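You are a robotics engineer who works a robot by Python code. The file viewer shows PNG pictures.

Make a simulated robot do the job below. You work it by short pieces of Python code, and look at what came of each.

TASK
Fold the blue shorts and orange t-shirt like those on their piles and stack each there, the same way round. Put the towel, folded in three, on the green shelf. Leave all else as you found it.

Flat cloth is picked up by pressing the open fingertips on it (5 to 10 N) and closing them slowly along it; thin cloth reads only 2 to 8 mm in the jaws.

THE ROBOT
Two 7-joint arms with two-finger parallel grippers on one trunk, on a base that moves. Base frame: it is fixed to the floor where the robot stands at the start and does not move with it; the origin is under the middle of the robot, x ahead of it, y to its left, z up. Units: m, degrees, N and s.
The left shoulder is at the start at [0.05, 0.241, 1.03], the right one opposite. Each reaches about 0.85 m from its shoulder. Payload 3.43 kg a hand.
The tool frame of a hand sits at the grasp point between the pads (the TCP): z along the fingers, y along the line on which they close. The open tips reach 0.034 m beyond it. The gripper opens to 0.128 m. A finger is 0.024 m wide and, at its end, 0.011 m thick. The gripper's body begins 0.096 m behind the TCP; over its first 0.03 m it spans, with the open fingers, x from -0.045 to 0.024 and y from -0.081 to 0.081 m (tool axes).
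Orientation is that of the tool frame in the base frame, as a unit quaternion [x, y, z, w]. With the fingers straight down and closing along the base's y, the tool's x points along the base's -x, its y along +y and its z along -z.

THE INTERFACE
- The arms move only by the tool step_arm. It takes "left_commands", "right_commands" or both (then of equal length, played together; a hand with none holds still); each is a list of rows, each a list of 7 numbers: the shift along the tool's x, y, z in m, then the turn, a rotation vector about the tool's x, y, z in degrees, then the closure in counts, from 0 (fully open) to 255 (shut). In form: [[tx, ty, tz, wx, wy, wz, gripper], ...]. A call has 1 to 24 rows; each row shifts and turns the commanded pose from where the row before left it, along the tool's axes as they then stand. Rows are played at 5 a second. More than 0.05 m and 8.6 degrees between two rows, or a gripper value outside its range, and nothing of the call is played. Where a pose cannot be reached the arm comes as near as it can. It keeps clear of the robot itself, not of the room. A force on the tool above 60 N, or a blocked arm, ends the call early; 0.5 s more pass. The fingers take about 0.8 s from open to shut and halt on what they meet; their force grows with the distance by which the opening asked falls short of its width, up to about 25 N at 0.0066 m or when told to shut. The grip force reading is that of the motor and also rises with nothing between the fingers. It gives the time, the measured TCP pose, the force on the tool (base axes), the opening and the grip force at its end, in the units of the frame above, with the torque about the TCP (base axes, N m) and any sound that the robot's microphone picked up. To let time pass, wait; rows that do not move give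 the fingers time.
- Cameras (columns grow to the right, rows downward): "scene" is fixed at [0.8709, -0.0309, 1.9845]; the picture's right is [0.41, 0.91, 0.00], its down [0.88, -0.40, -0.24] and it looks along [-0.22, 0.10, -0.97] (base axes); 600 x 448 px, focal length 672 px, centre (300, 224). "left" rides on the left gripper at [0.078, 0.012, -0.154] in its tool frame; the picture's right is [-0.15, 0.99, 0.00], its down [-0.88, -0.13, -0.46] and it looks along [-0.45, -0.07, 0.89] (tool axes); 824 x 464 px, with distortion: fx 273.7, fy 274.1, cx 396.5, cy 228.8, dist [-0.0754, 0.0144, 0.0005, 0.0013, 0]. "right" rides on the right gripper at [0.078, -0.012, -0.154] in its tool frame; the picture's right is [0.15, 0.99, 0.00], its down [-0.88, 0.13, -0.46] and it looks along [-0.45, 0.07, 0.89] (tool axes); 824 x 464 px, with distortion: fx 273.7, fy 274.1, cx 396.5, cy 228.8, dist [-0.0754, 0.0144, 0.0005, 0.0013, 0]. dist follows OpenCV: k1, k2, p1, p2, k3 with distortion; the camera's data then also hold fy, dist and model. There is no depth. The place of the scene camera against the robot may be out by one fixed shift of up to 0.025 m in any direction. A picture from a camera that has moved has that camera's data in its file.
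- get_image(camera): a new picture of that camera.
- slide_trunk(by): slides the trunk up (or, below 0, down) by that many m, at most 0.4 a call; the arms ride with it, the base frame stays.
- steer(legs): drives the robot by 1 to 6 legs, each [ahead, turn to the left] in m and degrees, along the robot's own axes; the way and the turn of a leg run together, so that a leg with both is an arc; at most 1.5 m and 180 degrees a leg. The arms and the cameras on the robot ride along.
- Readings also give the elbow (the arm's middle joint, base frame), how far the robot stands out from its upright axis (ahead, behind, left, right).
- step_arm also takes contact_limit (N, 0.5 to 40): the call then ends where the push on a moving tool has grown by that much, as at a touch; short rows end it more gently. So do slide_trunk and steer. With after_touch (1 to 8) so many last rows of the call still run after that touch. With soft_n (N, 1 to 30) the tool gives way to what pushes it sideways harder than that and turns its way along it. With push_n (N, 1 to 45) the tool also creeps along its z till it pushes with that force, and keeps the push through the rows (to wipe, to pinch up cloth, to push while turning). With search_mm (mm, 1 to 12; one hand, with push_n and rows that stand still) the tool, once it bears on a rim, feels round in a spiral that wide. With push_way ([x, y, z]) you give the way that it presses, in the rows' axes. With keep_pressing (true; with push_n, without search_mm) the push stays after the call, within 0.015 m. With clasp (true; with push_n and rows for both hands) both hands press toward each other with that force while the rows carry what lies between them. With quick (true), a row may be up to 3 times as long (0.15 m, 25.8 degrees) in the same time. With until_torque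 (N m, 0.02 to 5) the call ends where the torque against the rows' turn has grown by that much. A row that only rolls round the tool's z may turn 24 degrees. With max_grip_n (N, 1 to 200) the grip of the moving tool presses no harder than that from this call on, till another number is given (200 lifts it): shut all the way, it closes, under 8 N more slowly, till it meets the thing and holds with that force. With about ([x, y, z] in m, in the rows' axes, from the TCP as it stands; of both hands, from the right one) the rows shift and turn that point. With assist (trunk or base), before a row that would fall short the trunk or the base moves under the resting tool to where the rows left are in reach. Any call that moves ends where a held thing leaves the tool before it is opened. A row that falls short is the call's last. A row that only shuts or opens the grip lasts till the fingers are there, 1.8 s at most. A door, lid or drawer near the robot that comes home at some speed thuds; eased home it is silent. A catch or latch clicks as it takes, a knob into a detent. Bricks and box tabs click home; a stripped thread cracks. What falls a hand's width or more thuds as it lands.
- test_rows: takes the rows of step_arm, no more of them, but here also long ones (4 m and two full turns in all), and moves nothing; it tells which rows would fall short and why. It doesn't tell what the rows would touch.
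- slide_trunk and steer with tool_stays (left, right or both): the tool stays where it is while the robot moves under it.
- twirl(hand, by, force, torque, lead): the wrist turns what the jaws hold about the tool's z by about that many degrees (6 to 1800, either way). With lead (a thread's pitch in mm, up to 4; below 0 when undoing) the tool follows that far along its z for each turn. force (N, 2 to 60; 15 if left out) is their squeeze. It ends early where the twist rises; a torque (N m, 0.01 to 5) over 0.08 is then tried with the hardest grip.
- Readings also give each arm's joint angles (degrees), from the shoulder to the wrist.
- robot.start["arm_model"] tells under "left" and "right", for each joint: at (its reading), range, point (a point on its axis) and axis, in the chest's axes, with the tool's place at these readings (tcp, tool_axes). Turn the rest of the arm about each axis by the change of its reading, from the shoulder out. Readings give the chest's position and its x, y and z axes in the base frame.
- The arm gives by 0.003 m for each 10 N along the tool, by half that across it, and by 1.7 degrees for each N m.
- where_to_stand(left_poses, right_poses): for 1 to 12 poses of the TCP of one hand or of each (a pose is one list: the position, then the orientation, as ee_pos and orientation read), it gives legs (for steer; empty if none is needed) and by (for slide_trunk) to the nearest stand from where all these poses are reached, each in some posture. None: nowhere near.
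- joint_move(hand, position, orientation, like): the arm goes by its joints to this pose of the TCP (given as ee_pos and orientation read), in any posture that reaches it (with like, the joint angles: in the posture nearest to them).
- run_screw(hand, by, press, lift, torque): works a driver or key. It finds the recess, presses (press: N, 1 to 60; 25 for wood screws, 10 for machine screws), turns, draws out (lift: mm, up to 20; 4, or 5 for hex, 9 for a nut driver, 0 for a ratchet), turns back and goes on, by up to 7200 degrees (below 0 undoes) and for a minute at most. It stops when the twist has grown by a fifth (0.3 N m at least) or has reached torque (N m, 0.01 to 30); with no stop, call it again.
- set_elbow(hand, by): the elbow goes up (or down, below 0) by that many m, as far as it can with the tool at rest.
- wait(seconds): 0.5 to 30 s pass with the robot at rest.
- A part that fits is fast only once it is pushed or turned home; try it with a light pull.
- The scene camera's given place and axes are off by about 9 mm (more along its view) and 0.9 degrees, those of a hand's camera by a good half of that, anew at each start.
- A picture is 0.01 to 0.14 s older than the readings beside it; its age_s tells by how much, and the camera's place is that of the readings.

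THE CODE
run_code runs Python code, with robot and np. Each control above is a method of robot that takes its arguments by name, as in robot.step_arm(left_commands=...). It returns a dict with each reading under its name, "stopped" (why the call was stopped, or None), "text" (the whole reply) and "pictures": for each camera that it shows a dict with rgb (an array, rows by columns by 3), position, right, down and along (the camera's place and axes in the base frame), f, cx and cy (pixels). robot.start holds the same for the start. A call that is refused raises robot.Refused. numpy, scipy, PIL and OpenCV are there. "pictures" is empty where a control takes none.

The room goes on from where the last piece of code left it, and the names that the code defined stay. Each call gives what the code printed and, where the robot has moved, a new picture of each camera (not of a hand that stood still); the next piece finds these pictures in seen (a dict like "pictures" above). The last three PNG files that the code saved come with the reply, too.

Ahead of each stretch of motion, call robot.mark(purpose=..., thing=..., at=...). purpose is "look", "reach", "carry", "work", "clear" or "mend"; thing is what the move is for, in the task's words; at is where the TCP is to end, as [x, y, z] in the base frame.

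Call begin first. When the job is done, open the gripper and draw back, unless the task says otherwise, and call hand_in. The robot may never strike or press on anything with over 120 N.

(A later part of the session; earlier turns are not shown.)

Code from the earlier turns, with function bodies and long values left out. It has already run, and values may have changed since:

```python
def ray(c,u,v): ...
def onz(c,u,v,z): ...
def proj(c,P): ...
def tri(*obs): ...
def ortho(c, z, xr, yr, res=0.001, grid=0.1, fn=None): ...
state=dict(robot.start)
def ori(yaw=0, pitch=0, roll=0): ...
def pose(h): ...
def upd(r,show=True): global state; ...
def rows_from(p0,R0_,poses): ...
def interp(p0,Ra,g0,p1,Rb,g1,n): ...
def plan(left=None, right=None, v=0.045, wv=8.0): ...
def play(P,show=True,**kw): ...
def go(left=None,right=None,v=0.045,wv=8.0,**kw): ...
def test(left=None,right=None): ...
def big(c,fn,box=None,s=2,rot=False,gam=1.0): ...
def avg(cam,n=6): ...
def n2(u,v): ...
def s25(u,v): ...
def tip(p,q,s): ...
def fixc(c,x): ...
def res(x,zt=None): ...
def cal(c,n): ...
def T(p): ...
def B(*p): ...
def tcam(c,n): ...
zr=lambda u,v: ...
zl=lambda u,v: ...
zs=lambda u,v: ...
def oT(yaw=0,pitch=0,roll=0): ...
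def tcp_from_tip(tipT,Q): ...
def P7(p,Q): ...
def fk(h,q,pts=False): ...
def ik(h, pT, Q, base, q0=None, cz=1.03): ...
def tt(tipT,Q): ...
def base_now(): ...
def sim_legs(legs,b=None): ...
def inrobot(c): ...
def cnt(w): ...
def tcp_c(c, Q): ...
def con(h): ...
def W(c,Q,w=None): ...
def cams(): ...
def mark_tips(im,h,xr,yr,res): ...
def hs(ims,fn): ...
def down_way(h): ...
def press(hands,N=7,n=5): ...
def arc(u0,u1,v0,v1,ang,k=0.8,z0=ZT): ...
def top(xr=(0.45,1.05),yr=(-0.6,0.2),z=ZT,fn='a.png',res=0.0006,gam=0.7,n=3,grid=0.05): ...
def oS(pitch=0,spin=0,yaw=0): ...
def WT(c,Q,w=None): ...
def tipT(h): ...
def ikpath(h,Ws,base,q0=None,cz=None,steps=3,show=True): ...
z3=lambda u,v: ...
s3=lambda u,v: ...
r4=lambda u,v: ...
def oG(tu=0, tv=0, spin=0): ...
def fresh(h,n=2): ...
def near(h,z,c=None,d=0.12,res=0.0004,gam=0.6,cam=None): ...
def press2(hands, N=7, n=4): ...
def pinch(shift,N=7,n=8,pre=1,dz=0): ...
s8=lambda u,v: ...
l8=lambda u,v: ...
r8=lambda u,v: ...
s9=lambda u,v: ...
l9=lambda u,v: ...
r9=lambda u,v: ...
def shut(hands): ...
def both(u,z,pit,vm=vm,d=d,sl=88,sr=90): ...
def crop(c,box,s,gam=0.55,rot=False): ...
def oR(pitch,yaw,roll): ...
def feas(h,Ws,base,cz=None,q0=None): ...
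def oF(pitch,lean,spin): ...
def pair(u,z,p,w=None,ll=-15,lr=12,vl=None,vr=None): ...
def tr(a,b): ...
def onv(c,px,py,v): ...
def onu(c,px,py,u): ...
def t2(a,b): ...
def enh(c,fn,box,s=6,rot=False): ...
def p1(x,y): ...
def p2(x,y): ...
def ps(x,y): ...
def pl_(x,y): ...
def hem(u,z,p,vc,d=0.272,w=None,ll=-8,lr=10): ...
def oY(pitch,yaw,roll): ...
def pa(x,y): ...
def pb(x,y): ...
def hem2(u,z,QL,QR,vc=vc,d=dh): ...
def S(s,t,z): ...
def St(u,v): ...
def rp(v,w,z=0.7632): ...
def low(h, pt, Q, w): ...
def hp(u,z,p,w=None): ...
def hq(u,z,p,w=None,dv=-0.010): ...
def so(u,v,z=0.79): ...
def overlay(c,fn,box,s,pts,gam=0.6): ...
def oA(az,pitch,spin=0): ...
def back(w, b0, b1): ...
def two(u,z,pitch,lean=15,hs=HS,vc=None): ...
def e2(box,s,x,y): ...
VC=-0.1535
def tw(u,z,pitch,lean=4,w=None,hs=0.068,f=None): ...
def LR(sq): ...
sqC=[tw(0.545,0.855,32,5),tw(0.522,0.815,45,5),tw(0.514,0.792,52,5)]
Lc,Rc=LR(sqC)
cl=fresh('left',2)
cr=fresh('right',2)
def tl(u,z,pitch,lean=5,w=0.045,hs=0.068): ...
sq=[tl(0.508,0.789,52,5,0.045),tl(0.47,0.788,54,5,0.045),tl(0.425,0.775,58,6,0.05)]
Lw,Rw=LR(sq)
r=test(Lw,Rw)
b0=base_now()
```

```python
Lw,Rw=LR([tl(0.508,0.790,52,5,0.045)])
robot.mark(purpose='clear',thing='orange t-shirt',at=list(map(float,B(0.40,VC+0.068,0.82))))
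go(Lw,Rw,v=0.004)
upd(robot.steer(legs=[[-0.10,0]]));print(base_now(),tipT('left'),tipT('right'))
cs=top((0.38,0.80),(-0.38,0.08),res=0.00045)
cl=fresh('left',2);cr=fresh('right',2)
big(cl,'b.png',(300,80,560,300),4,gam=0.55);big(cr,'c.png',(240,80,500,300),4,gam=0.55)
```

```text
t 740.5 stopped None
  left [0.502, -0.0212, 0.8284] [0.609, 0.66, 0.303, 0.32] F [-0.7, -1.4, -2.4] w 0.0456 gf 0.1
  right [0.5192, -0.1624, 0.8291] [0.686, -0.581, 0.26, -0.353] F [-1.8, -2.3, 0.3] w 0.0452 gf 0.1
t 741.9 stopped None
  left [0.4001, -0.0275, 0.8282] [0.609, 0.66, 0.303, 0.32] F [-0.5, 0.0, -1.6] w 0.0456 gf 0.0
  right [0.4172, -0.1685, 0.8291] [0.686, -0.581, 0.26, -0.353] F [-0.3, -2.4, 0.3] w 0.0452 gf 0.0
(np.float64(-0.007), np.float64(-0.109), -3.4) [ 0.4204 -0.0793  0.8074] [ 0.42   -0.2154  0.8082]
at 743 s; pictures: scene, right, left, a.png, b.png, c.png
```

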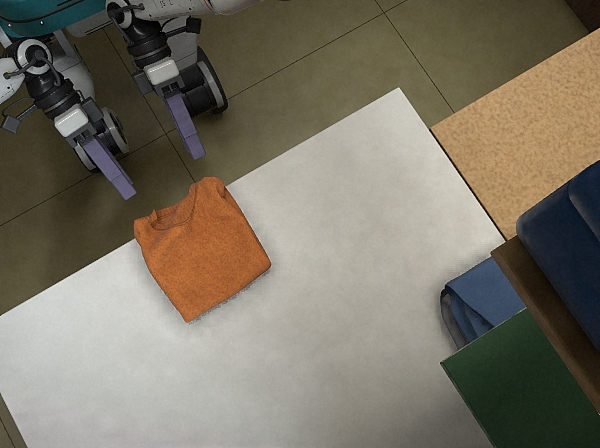

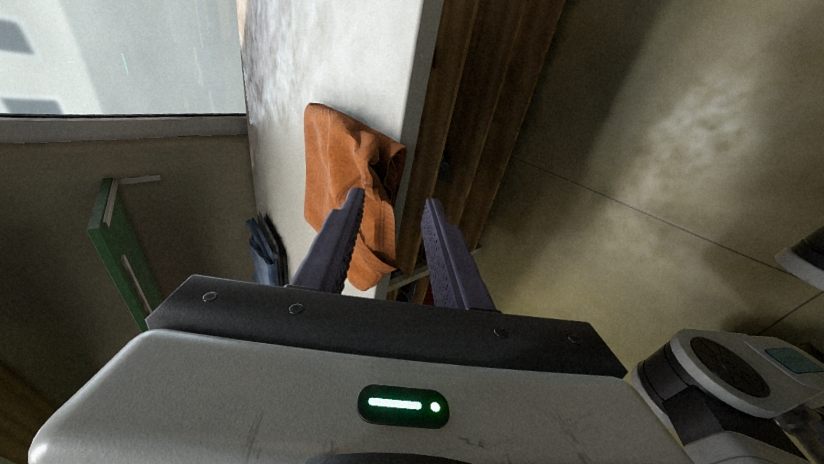

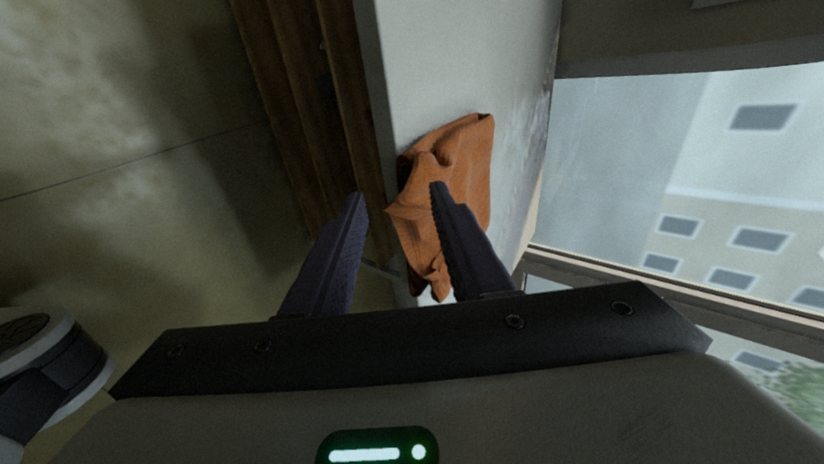

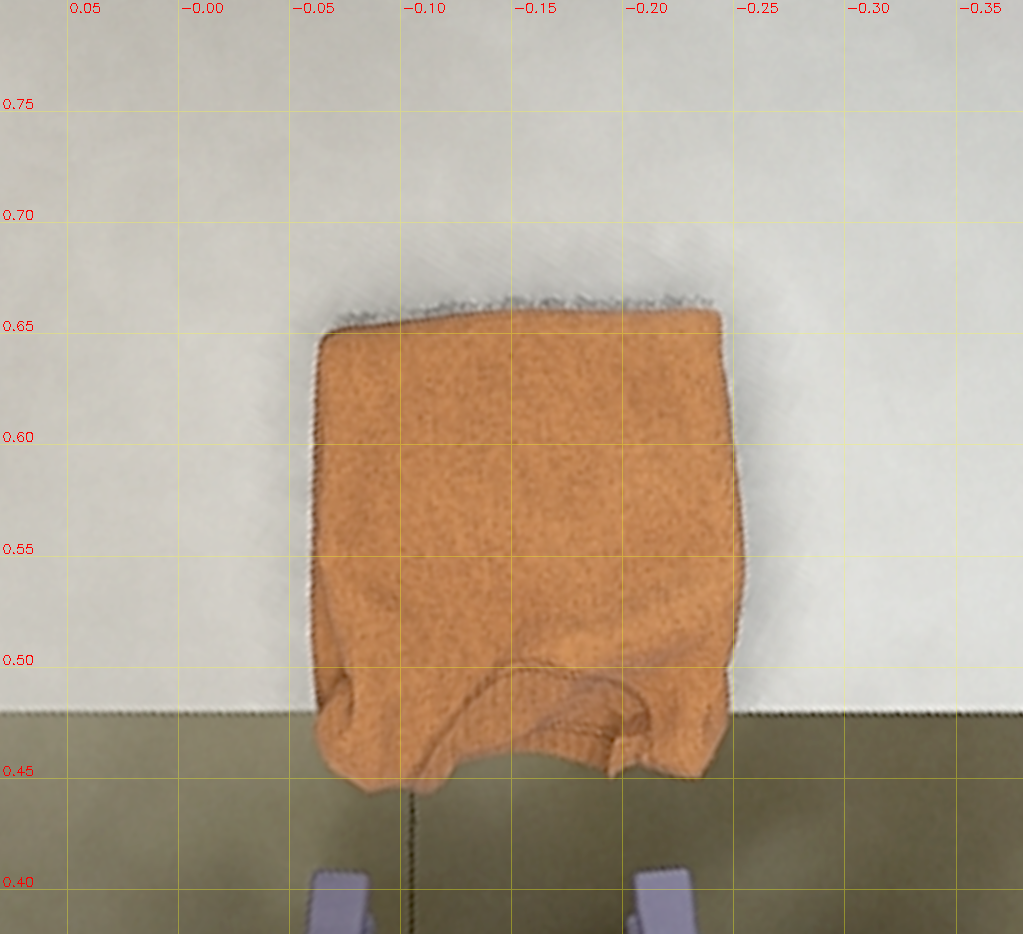

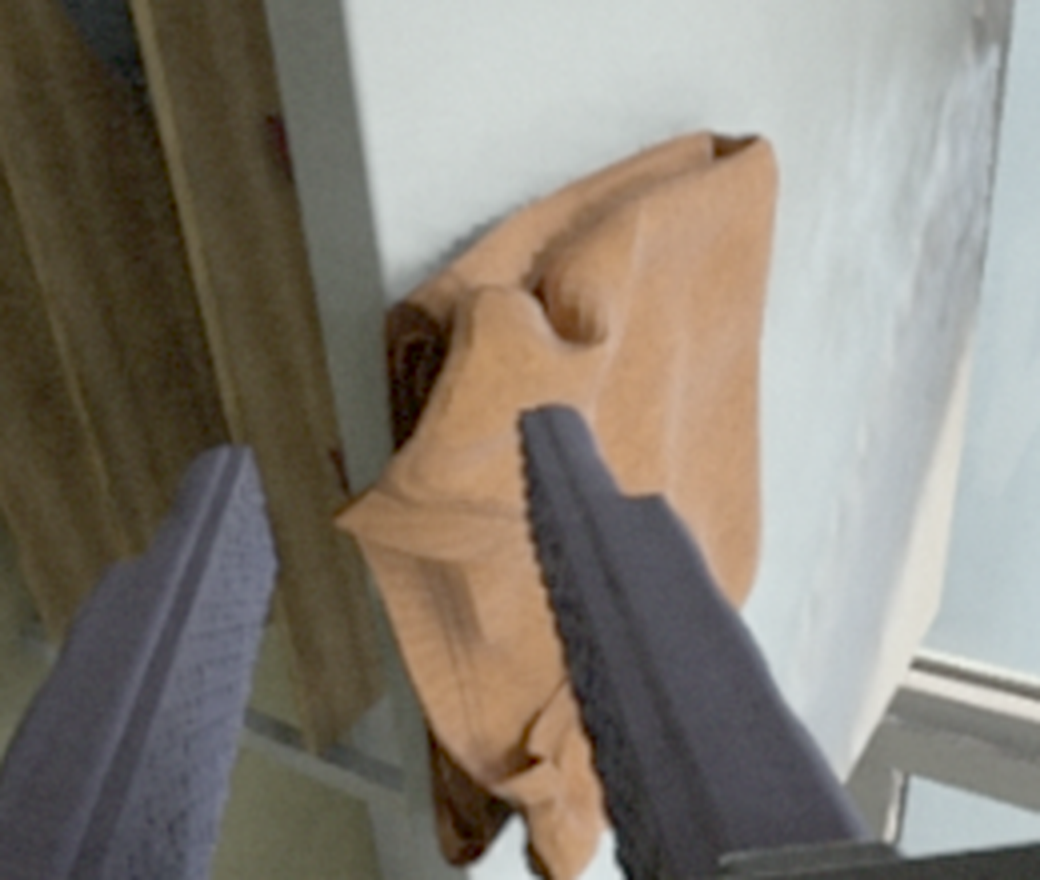

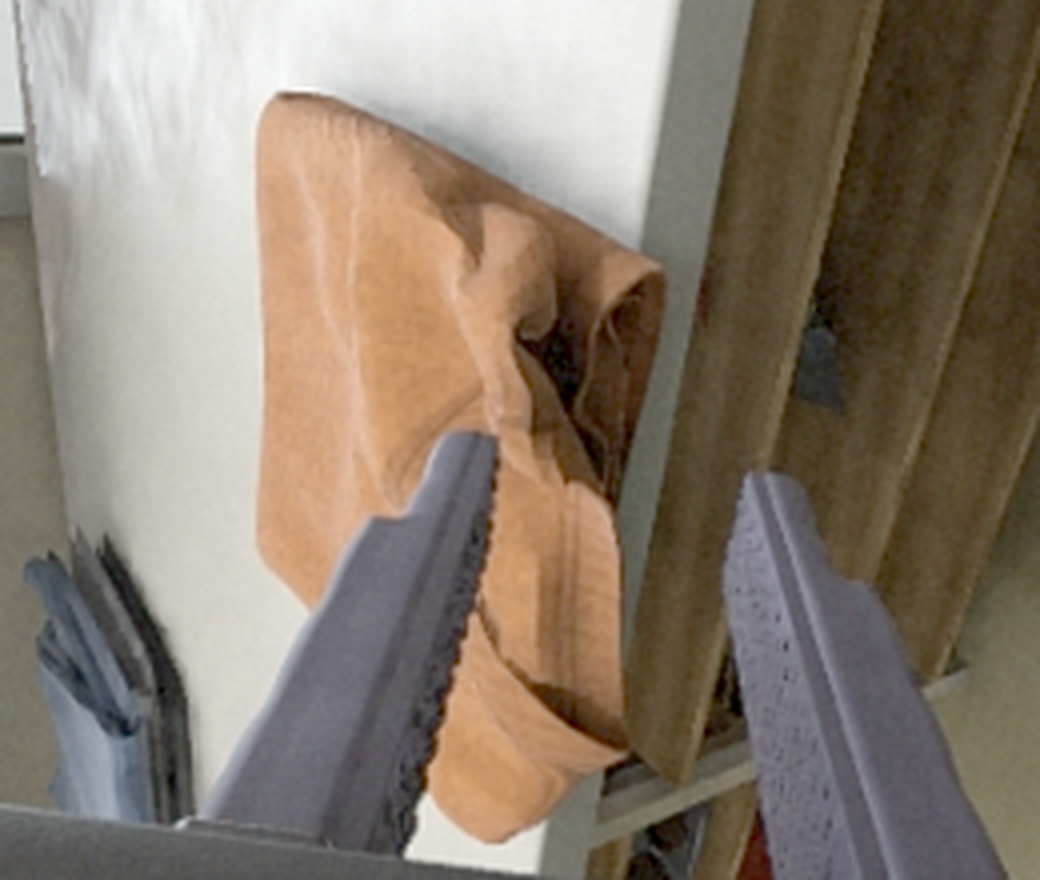

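```python
sq=[tl(0.425,0.748,65,6,0.07),tl(0.474,0.752,65,6,0.07),tl(0.478,0.762,65,6,0.06)]
Lw,Rw=LR(sq)
r=test(Lw,Rw)
if 'every row is in reach' in r['text']:
    robot.mark(purpose='reach',thing='orange t-shirt',at=list(map(float,Lw[-1][0])))
    go(Lw,Rw,v=[0.02,0.015,0.008])
    cl=fresh('left',2);cr=fresh('right',2)
    big(cl,'b.png',(280,80,540,300),4,gam=0.55);big(cr,'c.png',(260,80,520,300),4,gam=0.55)
```

```text
every row is in reach
t 744.6 stopped None
  left [0.4659, -0.0253, 0.8029] [0.579, 0.613, 0.373, 0.387] F [-0.2, -0.5, -1.2] w 0.0605 gf 0.1
  right [0.484, -0.1667, 0.8036] [0.65, -0.537, 0.323, -0.43] F [-2.1, -2.8, 0.0] w 0.0602 gf 0.0
at 745 s; pictures: scene, right, left, b.png, c.png
```

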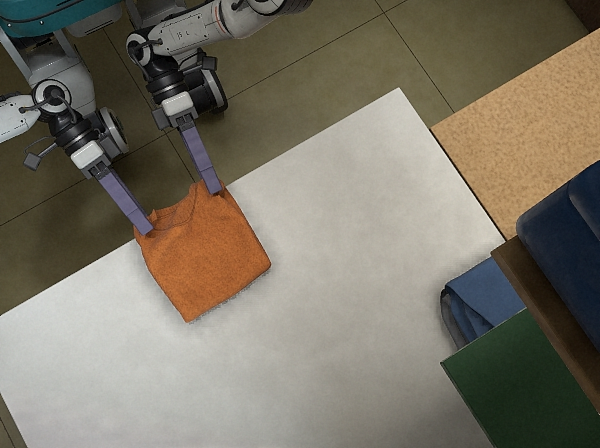

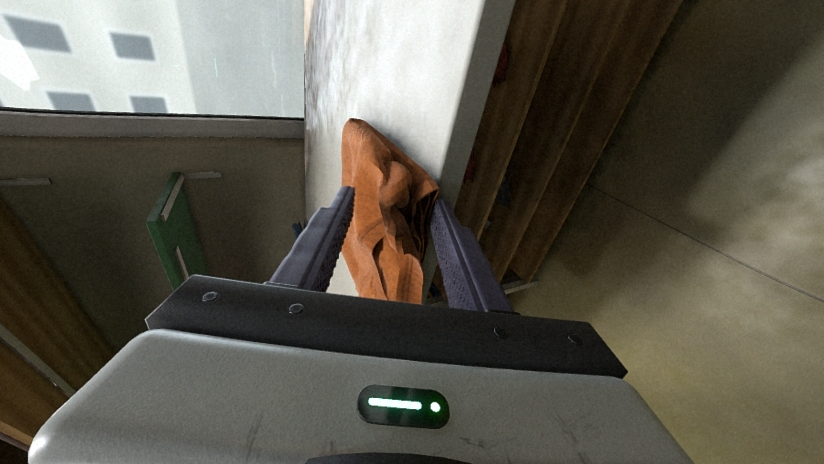

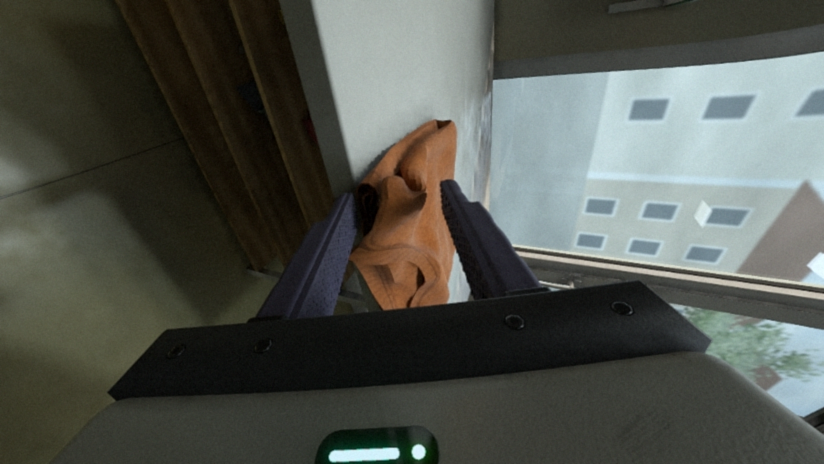

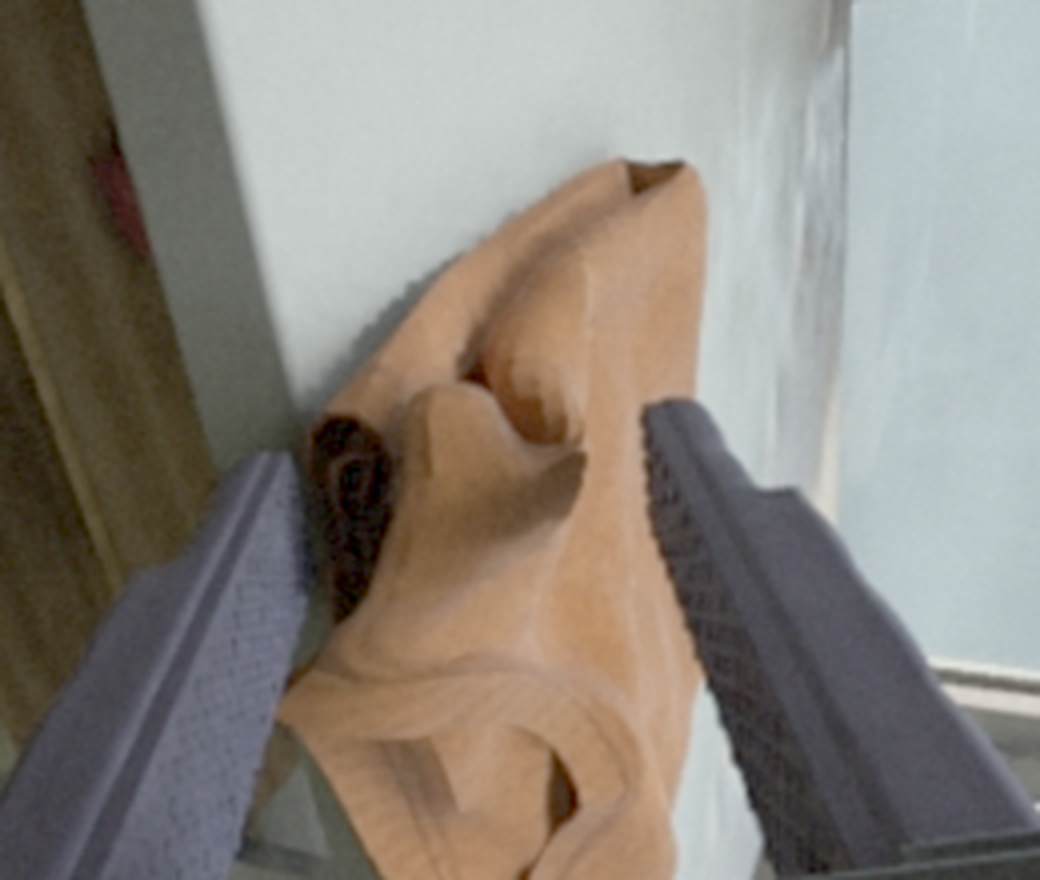

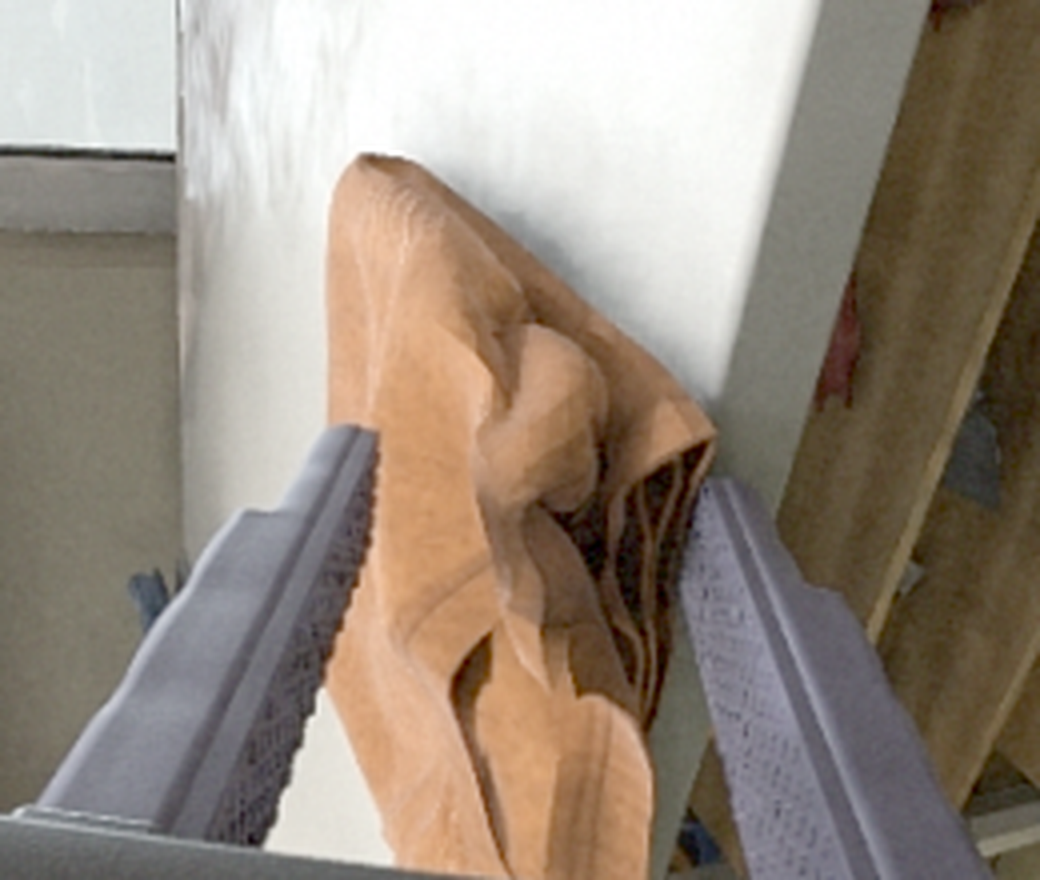

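```python
def tu(u,z,w,pitch=65,lean=6):
    # upper pad at (u,z)
    return tl(u-w*np.cos(np.radians(pitch)),z-w*np.sin(np.radians(pitch)),pitch,lean,w)
sq=[tu(0.502,0.785,0.06),tu(0.502,0.770,0.06),tu(0.481,0.770,0.06)]
Lw,Rw=LR(sq)
r=test(Lw,Rw)
if 'every row is in reach' in r['text']:
    robot.mark(purpose='work',thing='orange t-shirt',at=list(map(float,Lw[-1][0])))
    go(Lw[:2],Rw[:2],v=[0.015,0.005])
    print(state['left_wrist_force'],state['right_wrist_force'])
    if max(state['left_wrist_force'][2],state['right_wrist_force'][2])<15:
        go(Lw[2:],Rw[2:],v=0.005)
    cs=top((0.38,0.80),(-0.38,0.08),res=0.00045)
    cl=fresh('left',2);cr=fresh('right',2)
    big(cl,'b.png',(300,80,560,300),4,gam=0.55);big(cr,'c.png',(240,80,500,300),4,gam=0.55)
```

```text
every row is in reach
t 746.3 stopped None
  left [0.4656, -0.0252, 0.7584] [0.577, 0.613, 0.374, 0.389] F [-0.4, -0.2, 0.9] w 0.0609 gf 0.4
  right [0.4828, -0.1668, 0.7577] [0.649, -0.537, 0.323, -0.431] F [-1.7, -1.9, 1.3] w 0.0605 gf 1.0
[-0.4, -0.2, 0.9] [-1.7, -1.9, 1.3]
t 747.7 stopped None
  left [0.4439, -0.028, 0.7569] [0.58, 0.61, 0.372, 0.391] F [-0.2, 0.1, -1.0] w 0.0609 gf 0.7
  right [0.461, -0.1704, 0.7565] [0.65, -0.536, 0.323, -0.431] F [-0.8, -3.0, 2.7] w 0.0605 gf 0.6
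at 749 s; pictures: scene, right, left, a.png, b.png, c.png
```

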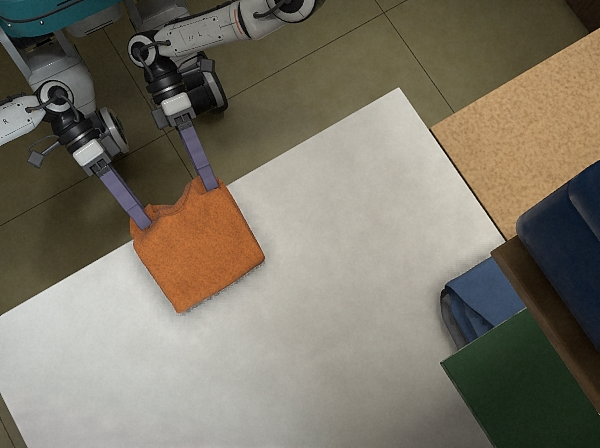

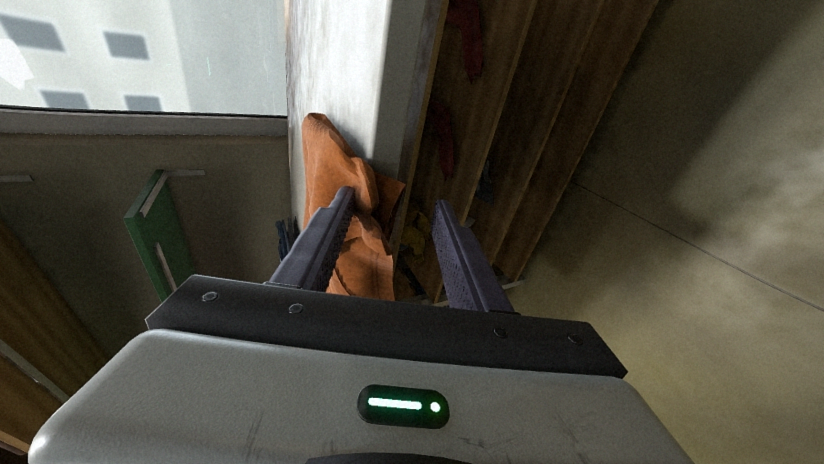

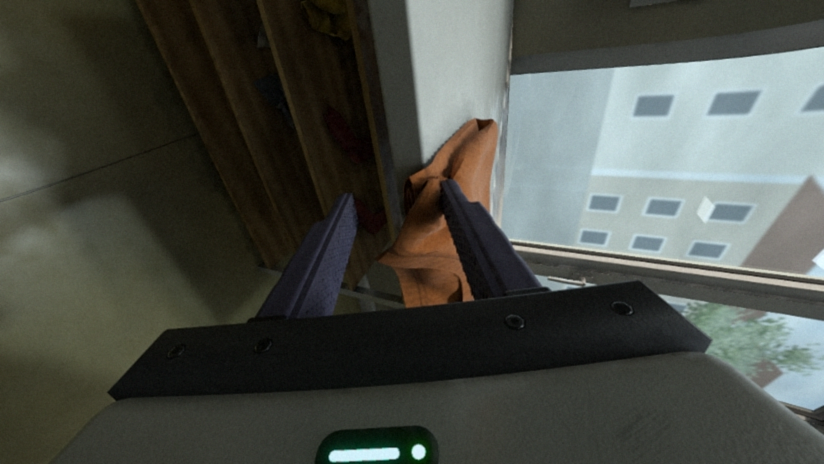

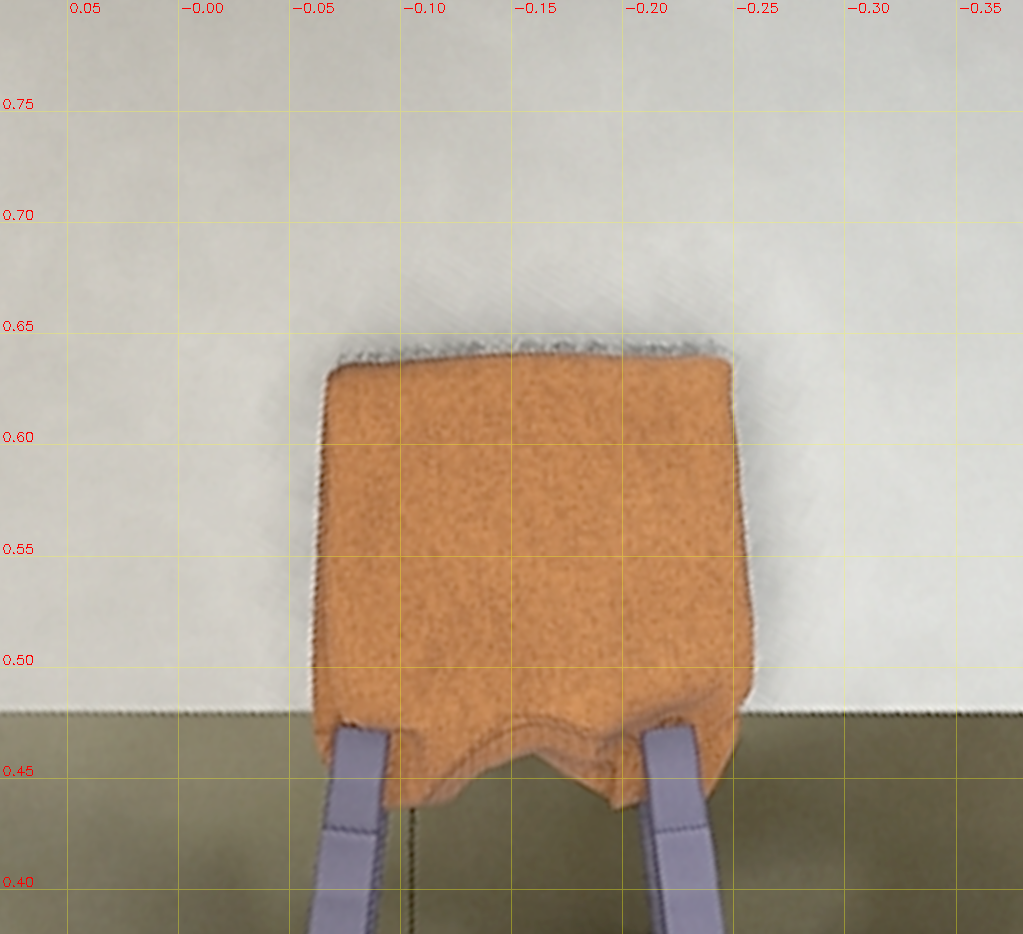

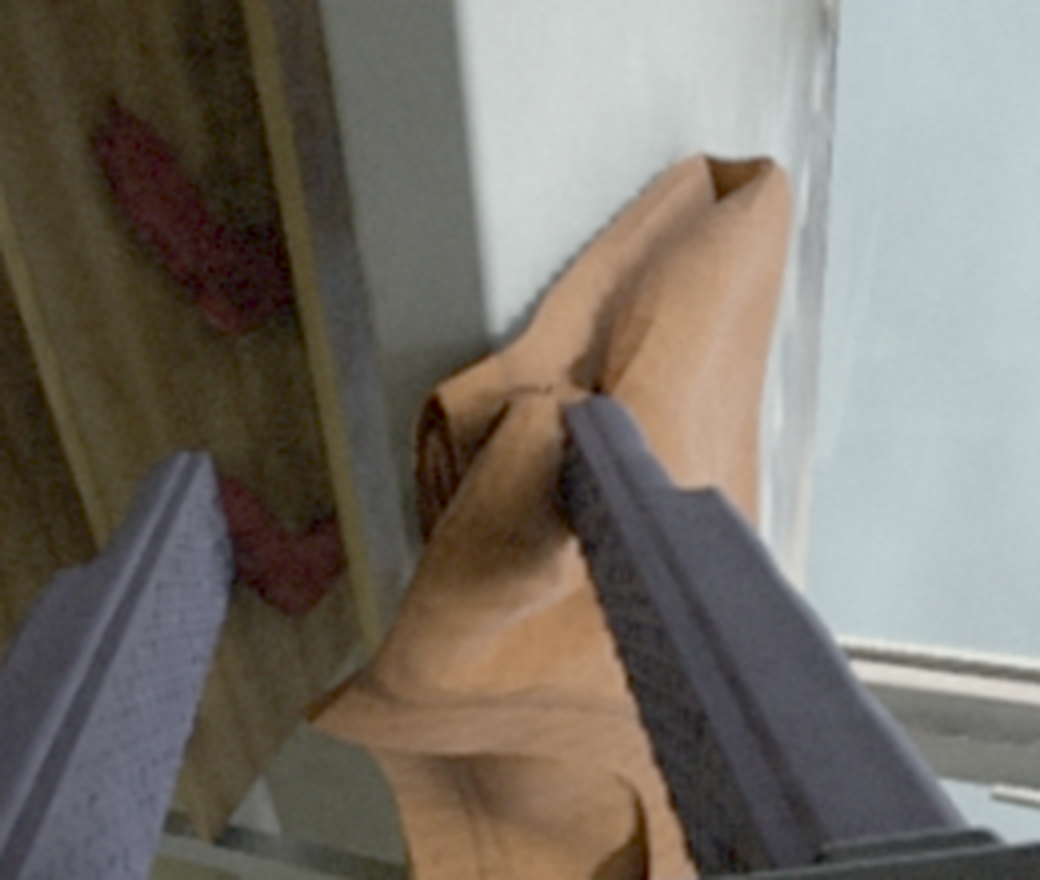

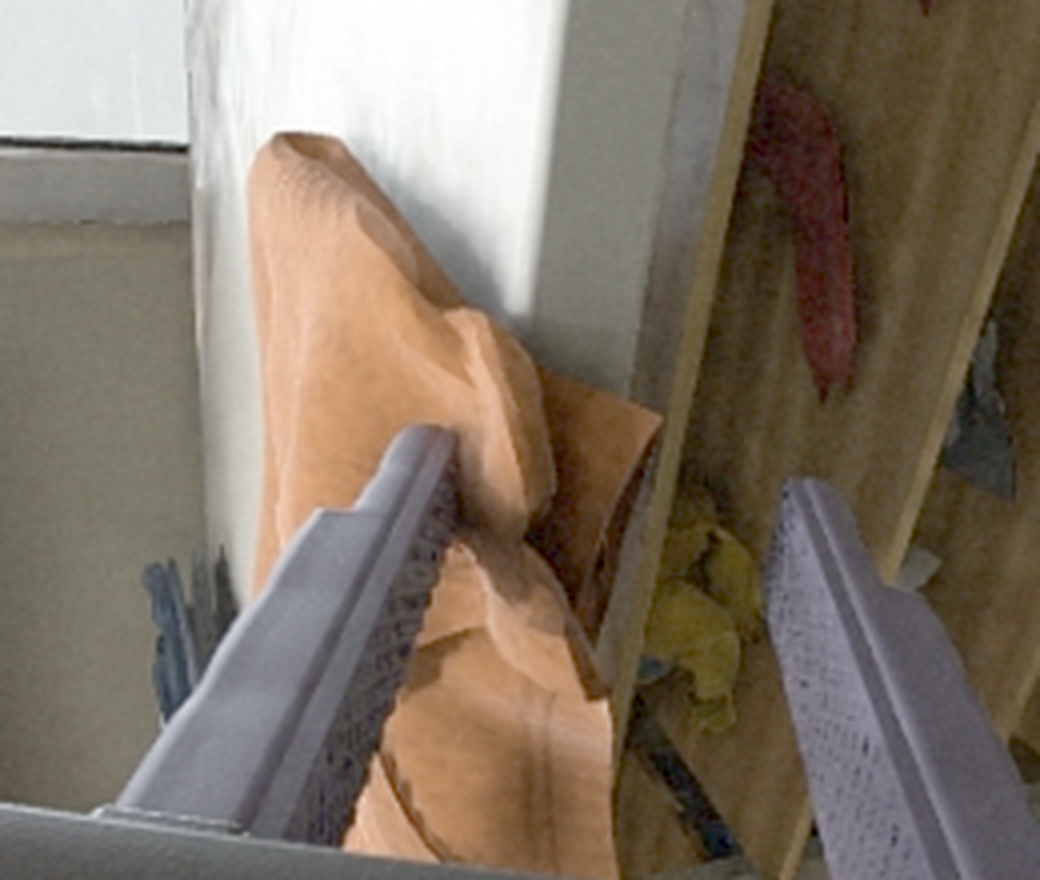

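```python
sq=[tl(0.457,0.721,65,6,0.08),tl(0.476,0.727,65,6,0.085),tl(0.478,0.762,65,6,0.05)]
Lw,Rw=LR(sq)
r=test(Lw,Rw)
if 'every row is in reach' in r['text']:
    robot.mark(purpose='reach',thing='orange t-shirt',at=list(map(float,Lw[-1][0])))
    go(Lw,Rw,v=[0.006,0.008,0.006])
    cl=fresh('left',2);cr=fresh('right',2)
    big(cl,'b.png',(280,80,540,300),4,gam=0.55);big(cr,'c.png',(260,80,520,300),4,gam=0.55)
```

```text
every row is in reach
t 751.1 stopped None
  left [0.4654, -0.0247, 0.7985] [0.579, 0.615, 0.371, 0.386] F [-0.1, -1.6, -2.8] w 0.0503 gf 0.0
  right [0.4829, -0.1667, 0.799] [0.648, -0.537, 0.322, -0.434] F [-0.5, -3.5, -0.5] w 0.0507 gf 0.1
at 751 s; pictures: scene, right, left, b.png, c.png
```

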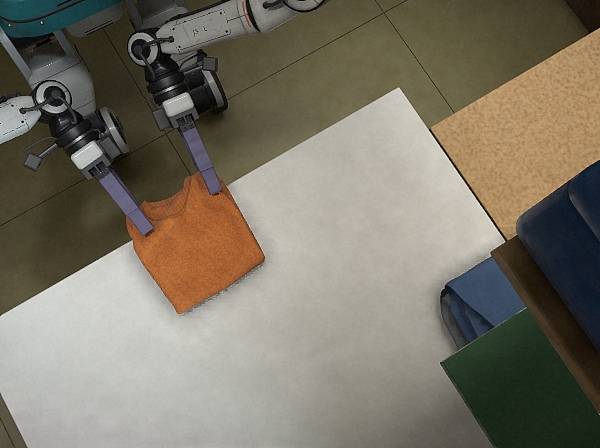

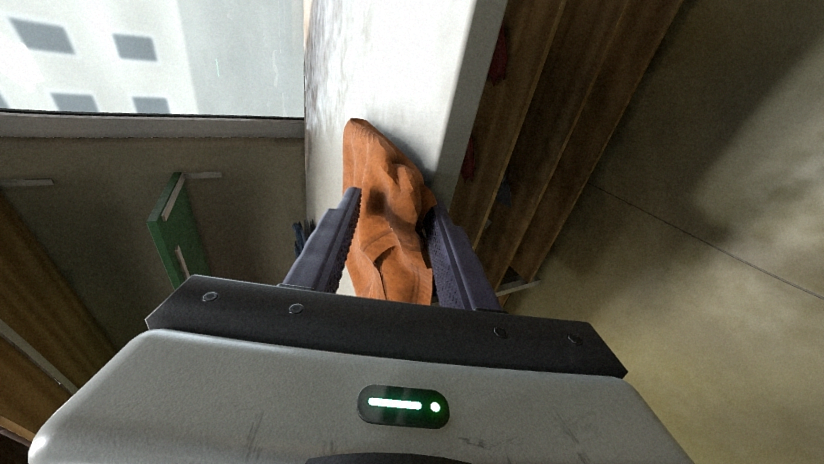

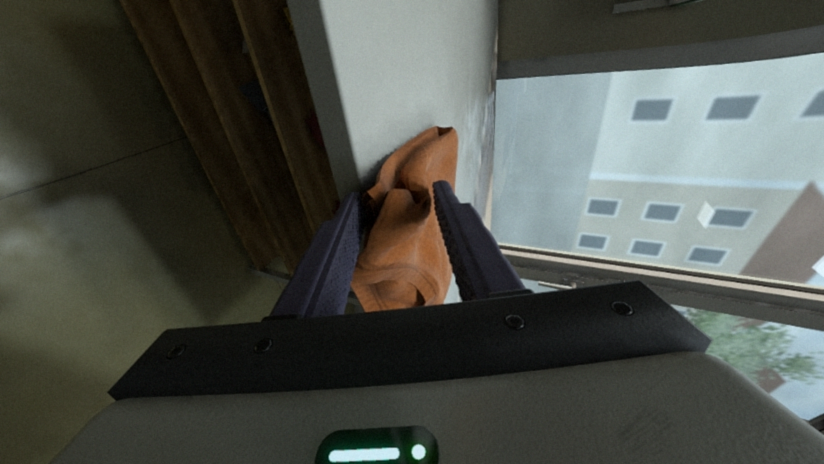

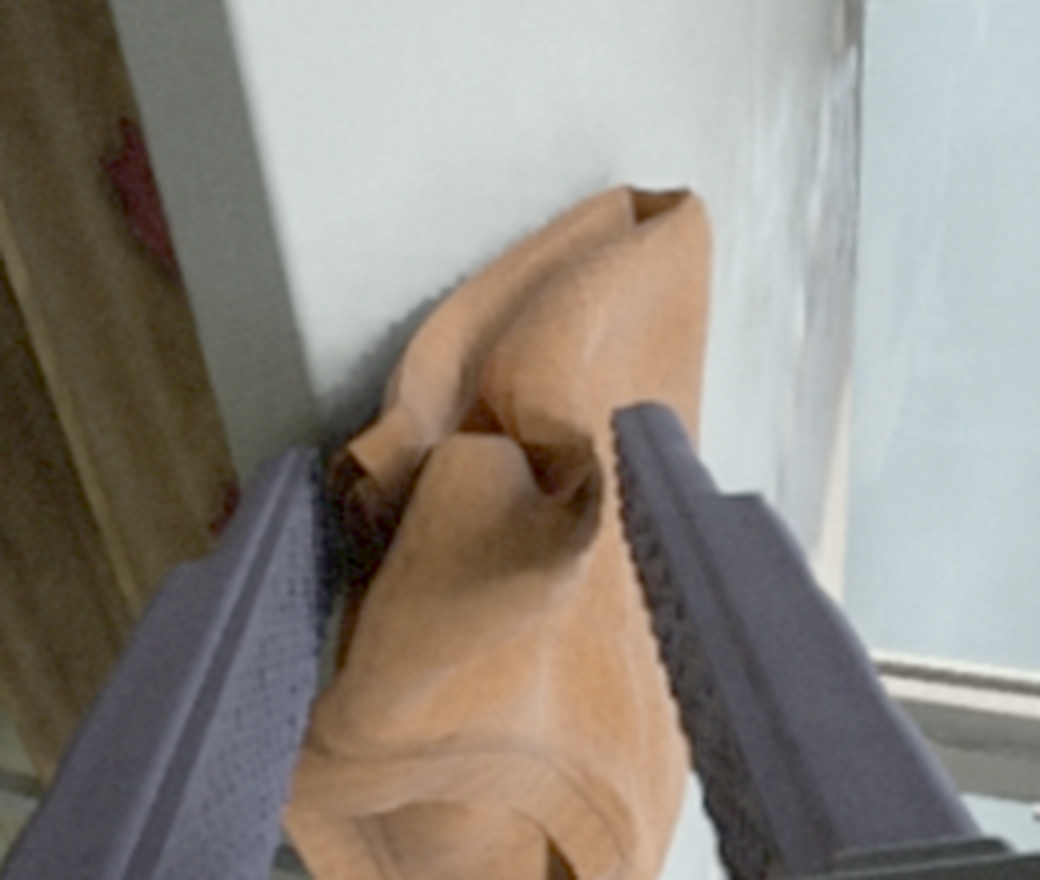

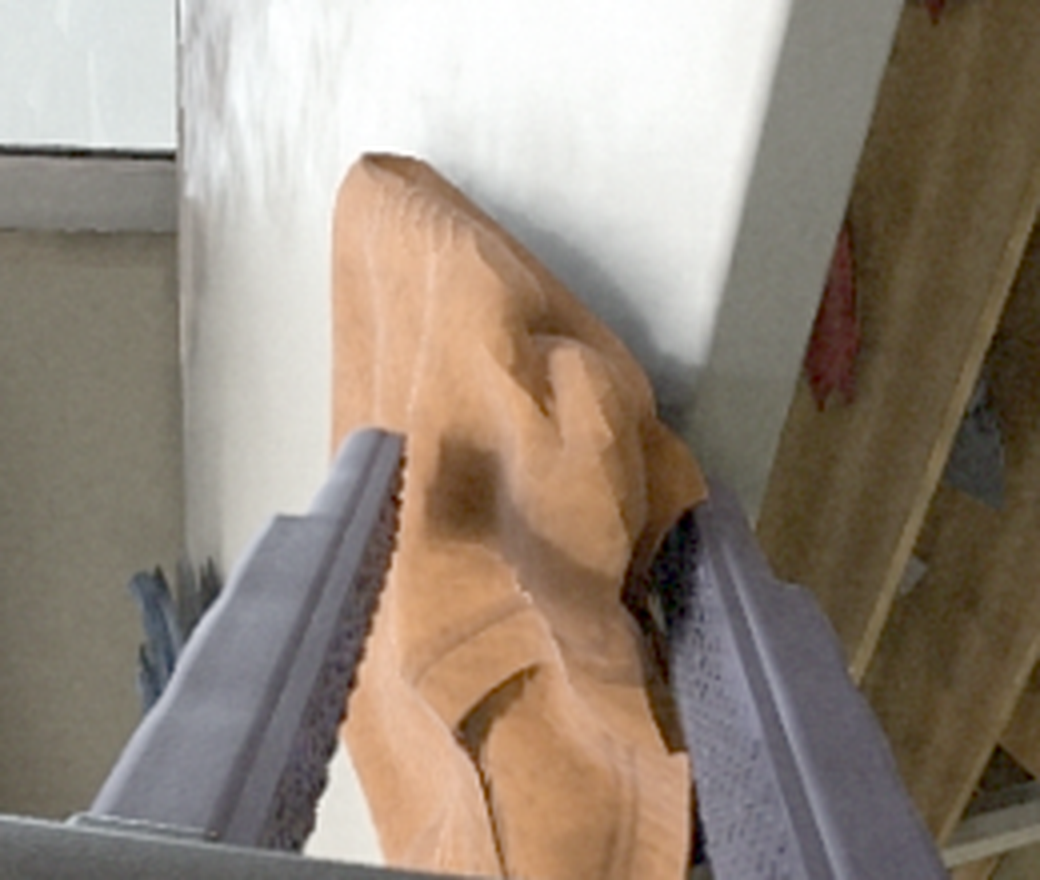

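```python
cl=fresh('left',5);cr=fresh('right',5)
def padpts(h,col='cyan'):
    p,Q=pose(h);w=state[h+'_grip_width'];y=T(Q.apply([0,1,0]));y=y if y[2]>0 else -y
    x=T(Q.apply([1,0,0]));z=T(Q.apply([0,0,1]));t=tipT(h)-y*w/2
    return [(t-z*d+x*s,str(int(d*1000)) if s>0 else '',col) for d in (0,0.01,0.02,0.03) for s in (0.012,-0.012)]
overlay(cl,'a.png',(330,160,420,260),10,padpts('left'),gam=0.4);overlay(cr,'b.png',(380,160,470,260),10,padpts('right'),gam=0.45)
```

```text
at 751 s; pictures: a.png, b.png
```

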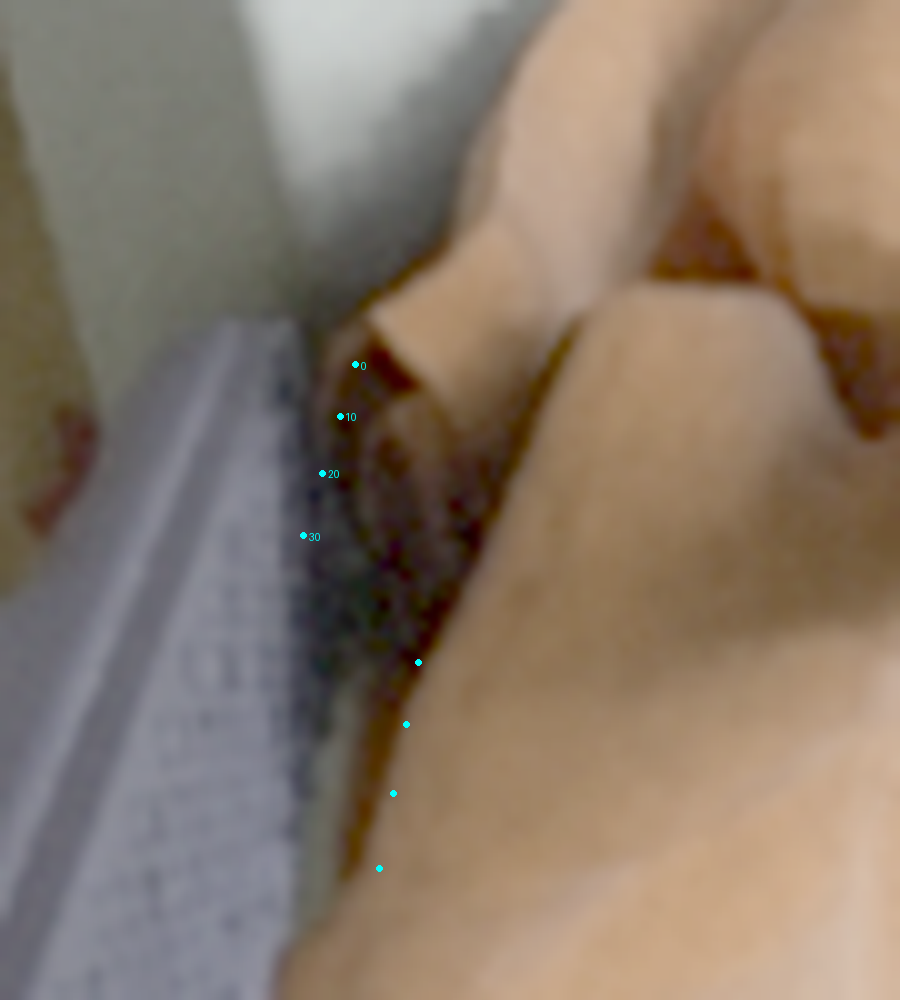

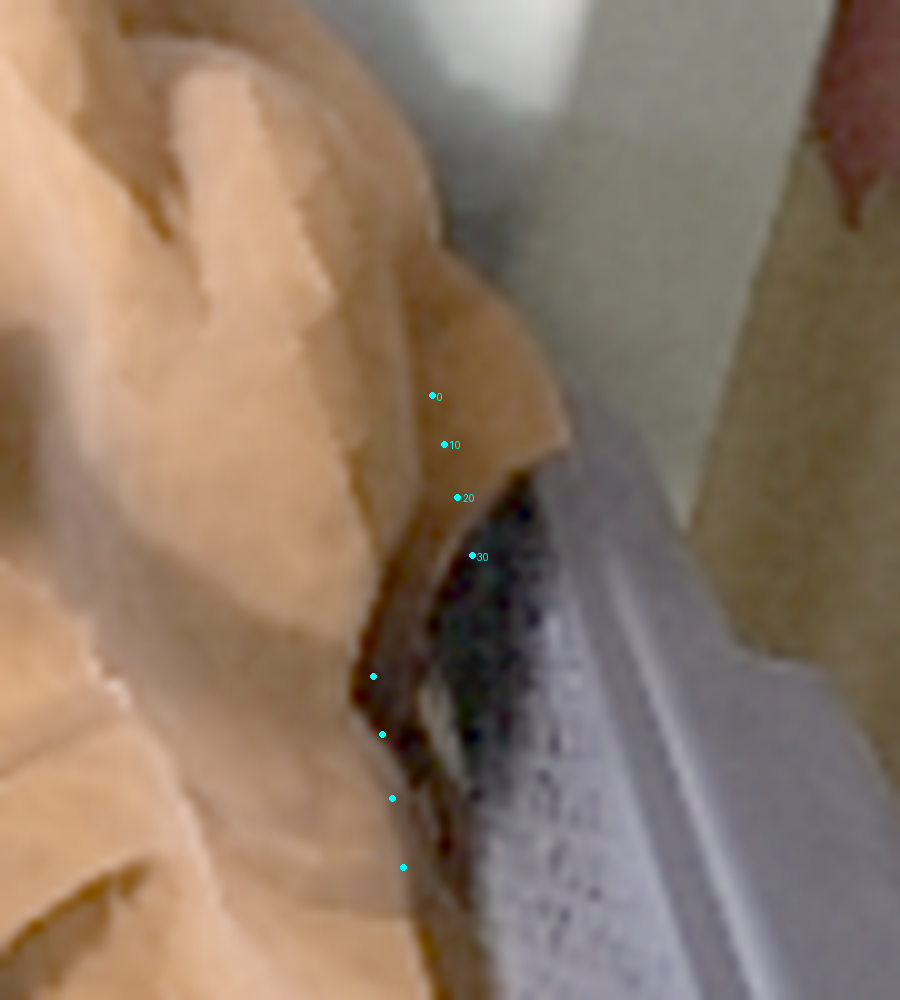

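```python
sq=[tl(0.4785,0.765,65,6,0.012)]
Lw,Rw=LR(sq)
robot.mark(purpose='reach',thing='orange t-shirt',at=list(map(float,Lw[-1][0])))
go(Lw,Rw,v=0.004)
shut(['left','right'])
sq=[tw(0.483,0.795,60,6),tw(0.50,0.835,52,6)]
Lw,Rw=LR(sq)
robot.mark(purpose='carry',thing='orange t-shirt',at=list(map(float,Lw[-1][0])))
go(Lw,Rw,v=0.012)
cl=fresh('left',3);cr=fresh('right',3)
big(cl,'b.png',(300,80,560,300),4,gam=0.5);big(cr,'c.png',(240,80,500,300),4,gam=0.5)
```

```text
t 752.8 stopped None
  left [0.4575, -0.026, 0.7842] [0.58, 0.61, 0.374, 0.39] F [-0.2, -0.6, -1.3] w 0.0116 gf 5.9
  right [0.4744, -0.1689, 0.785] [0.65, -0.536, 0.323, -0.431] F [-1.3, -1.0, 0.9] w 0.0122 gf 5.4
t 753.8 stopped None
  left [0.4576, -0.0263, 0.7852] [0.581, 0.61, 0.374, 0.388] F [0.8, 0.1, -0.7] w 0.0088 gf 25.1
  right [0.4746, -0.1687, 0.7851] [0.65, -0.537, 0.322, -0.43] F [-3.0, -1.1, 0.3] w 0.0088 gf 17.6
t 756.0 stopped None
  left [0.48, -0.0232, 0.8557] [0.61, 0.657, 0.298, 0.327] F [-0.6, -2.0, -2.7] w 0.0088 gf 25.7
  right [0.4979, -0.1657, 0.8559] [0.688, -0.576, 0.256, -0.36] F [-2.9, -1.4, -0.4] w 0.0088 gf 17.1
at 757 s; pictures: scene, right, left, b.png, c.png
```

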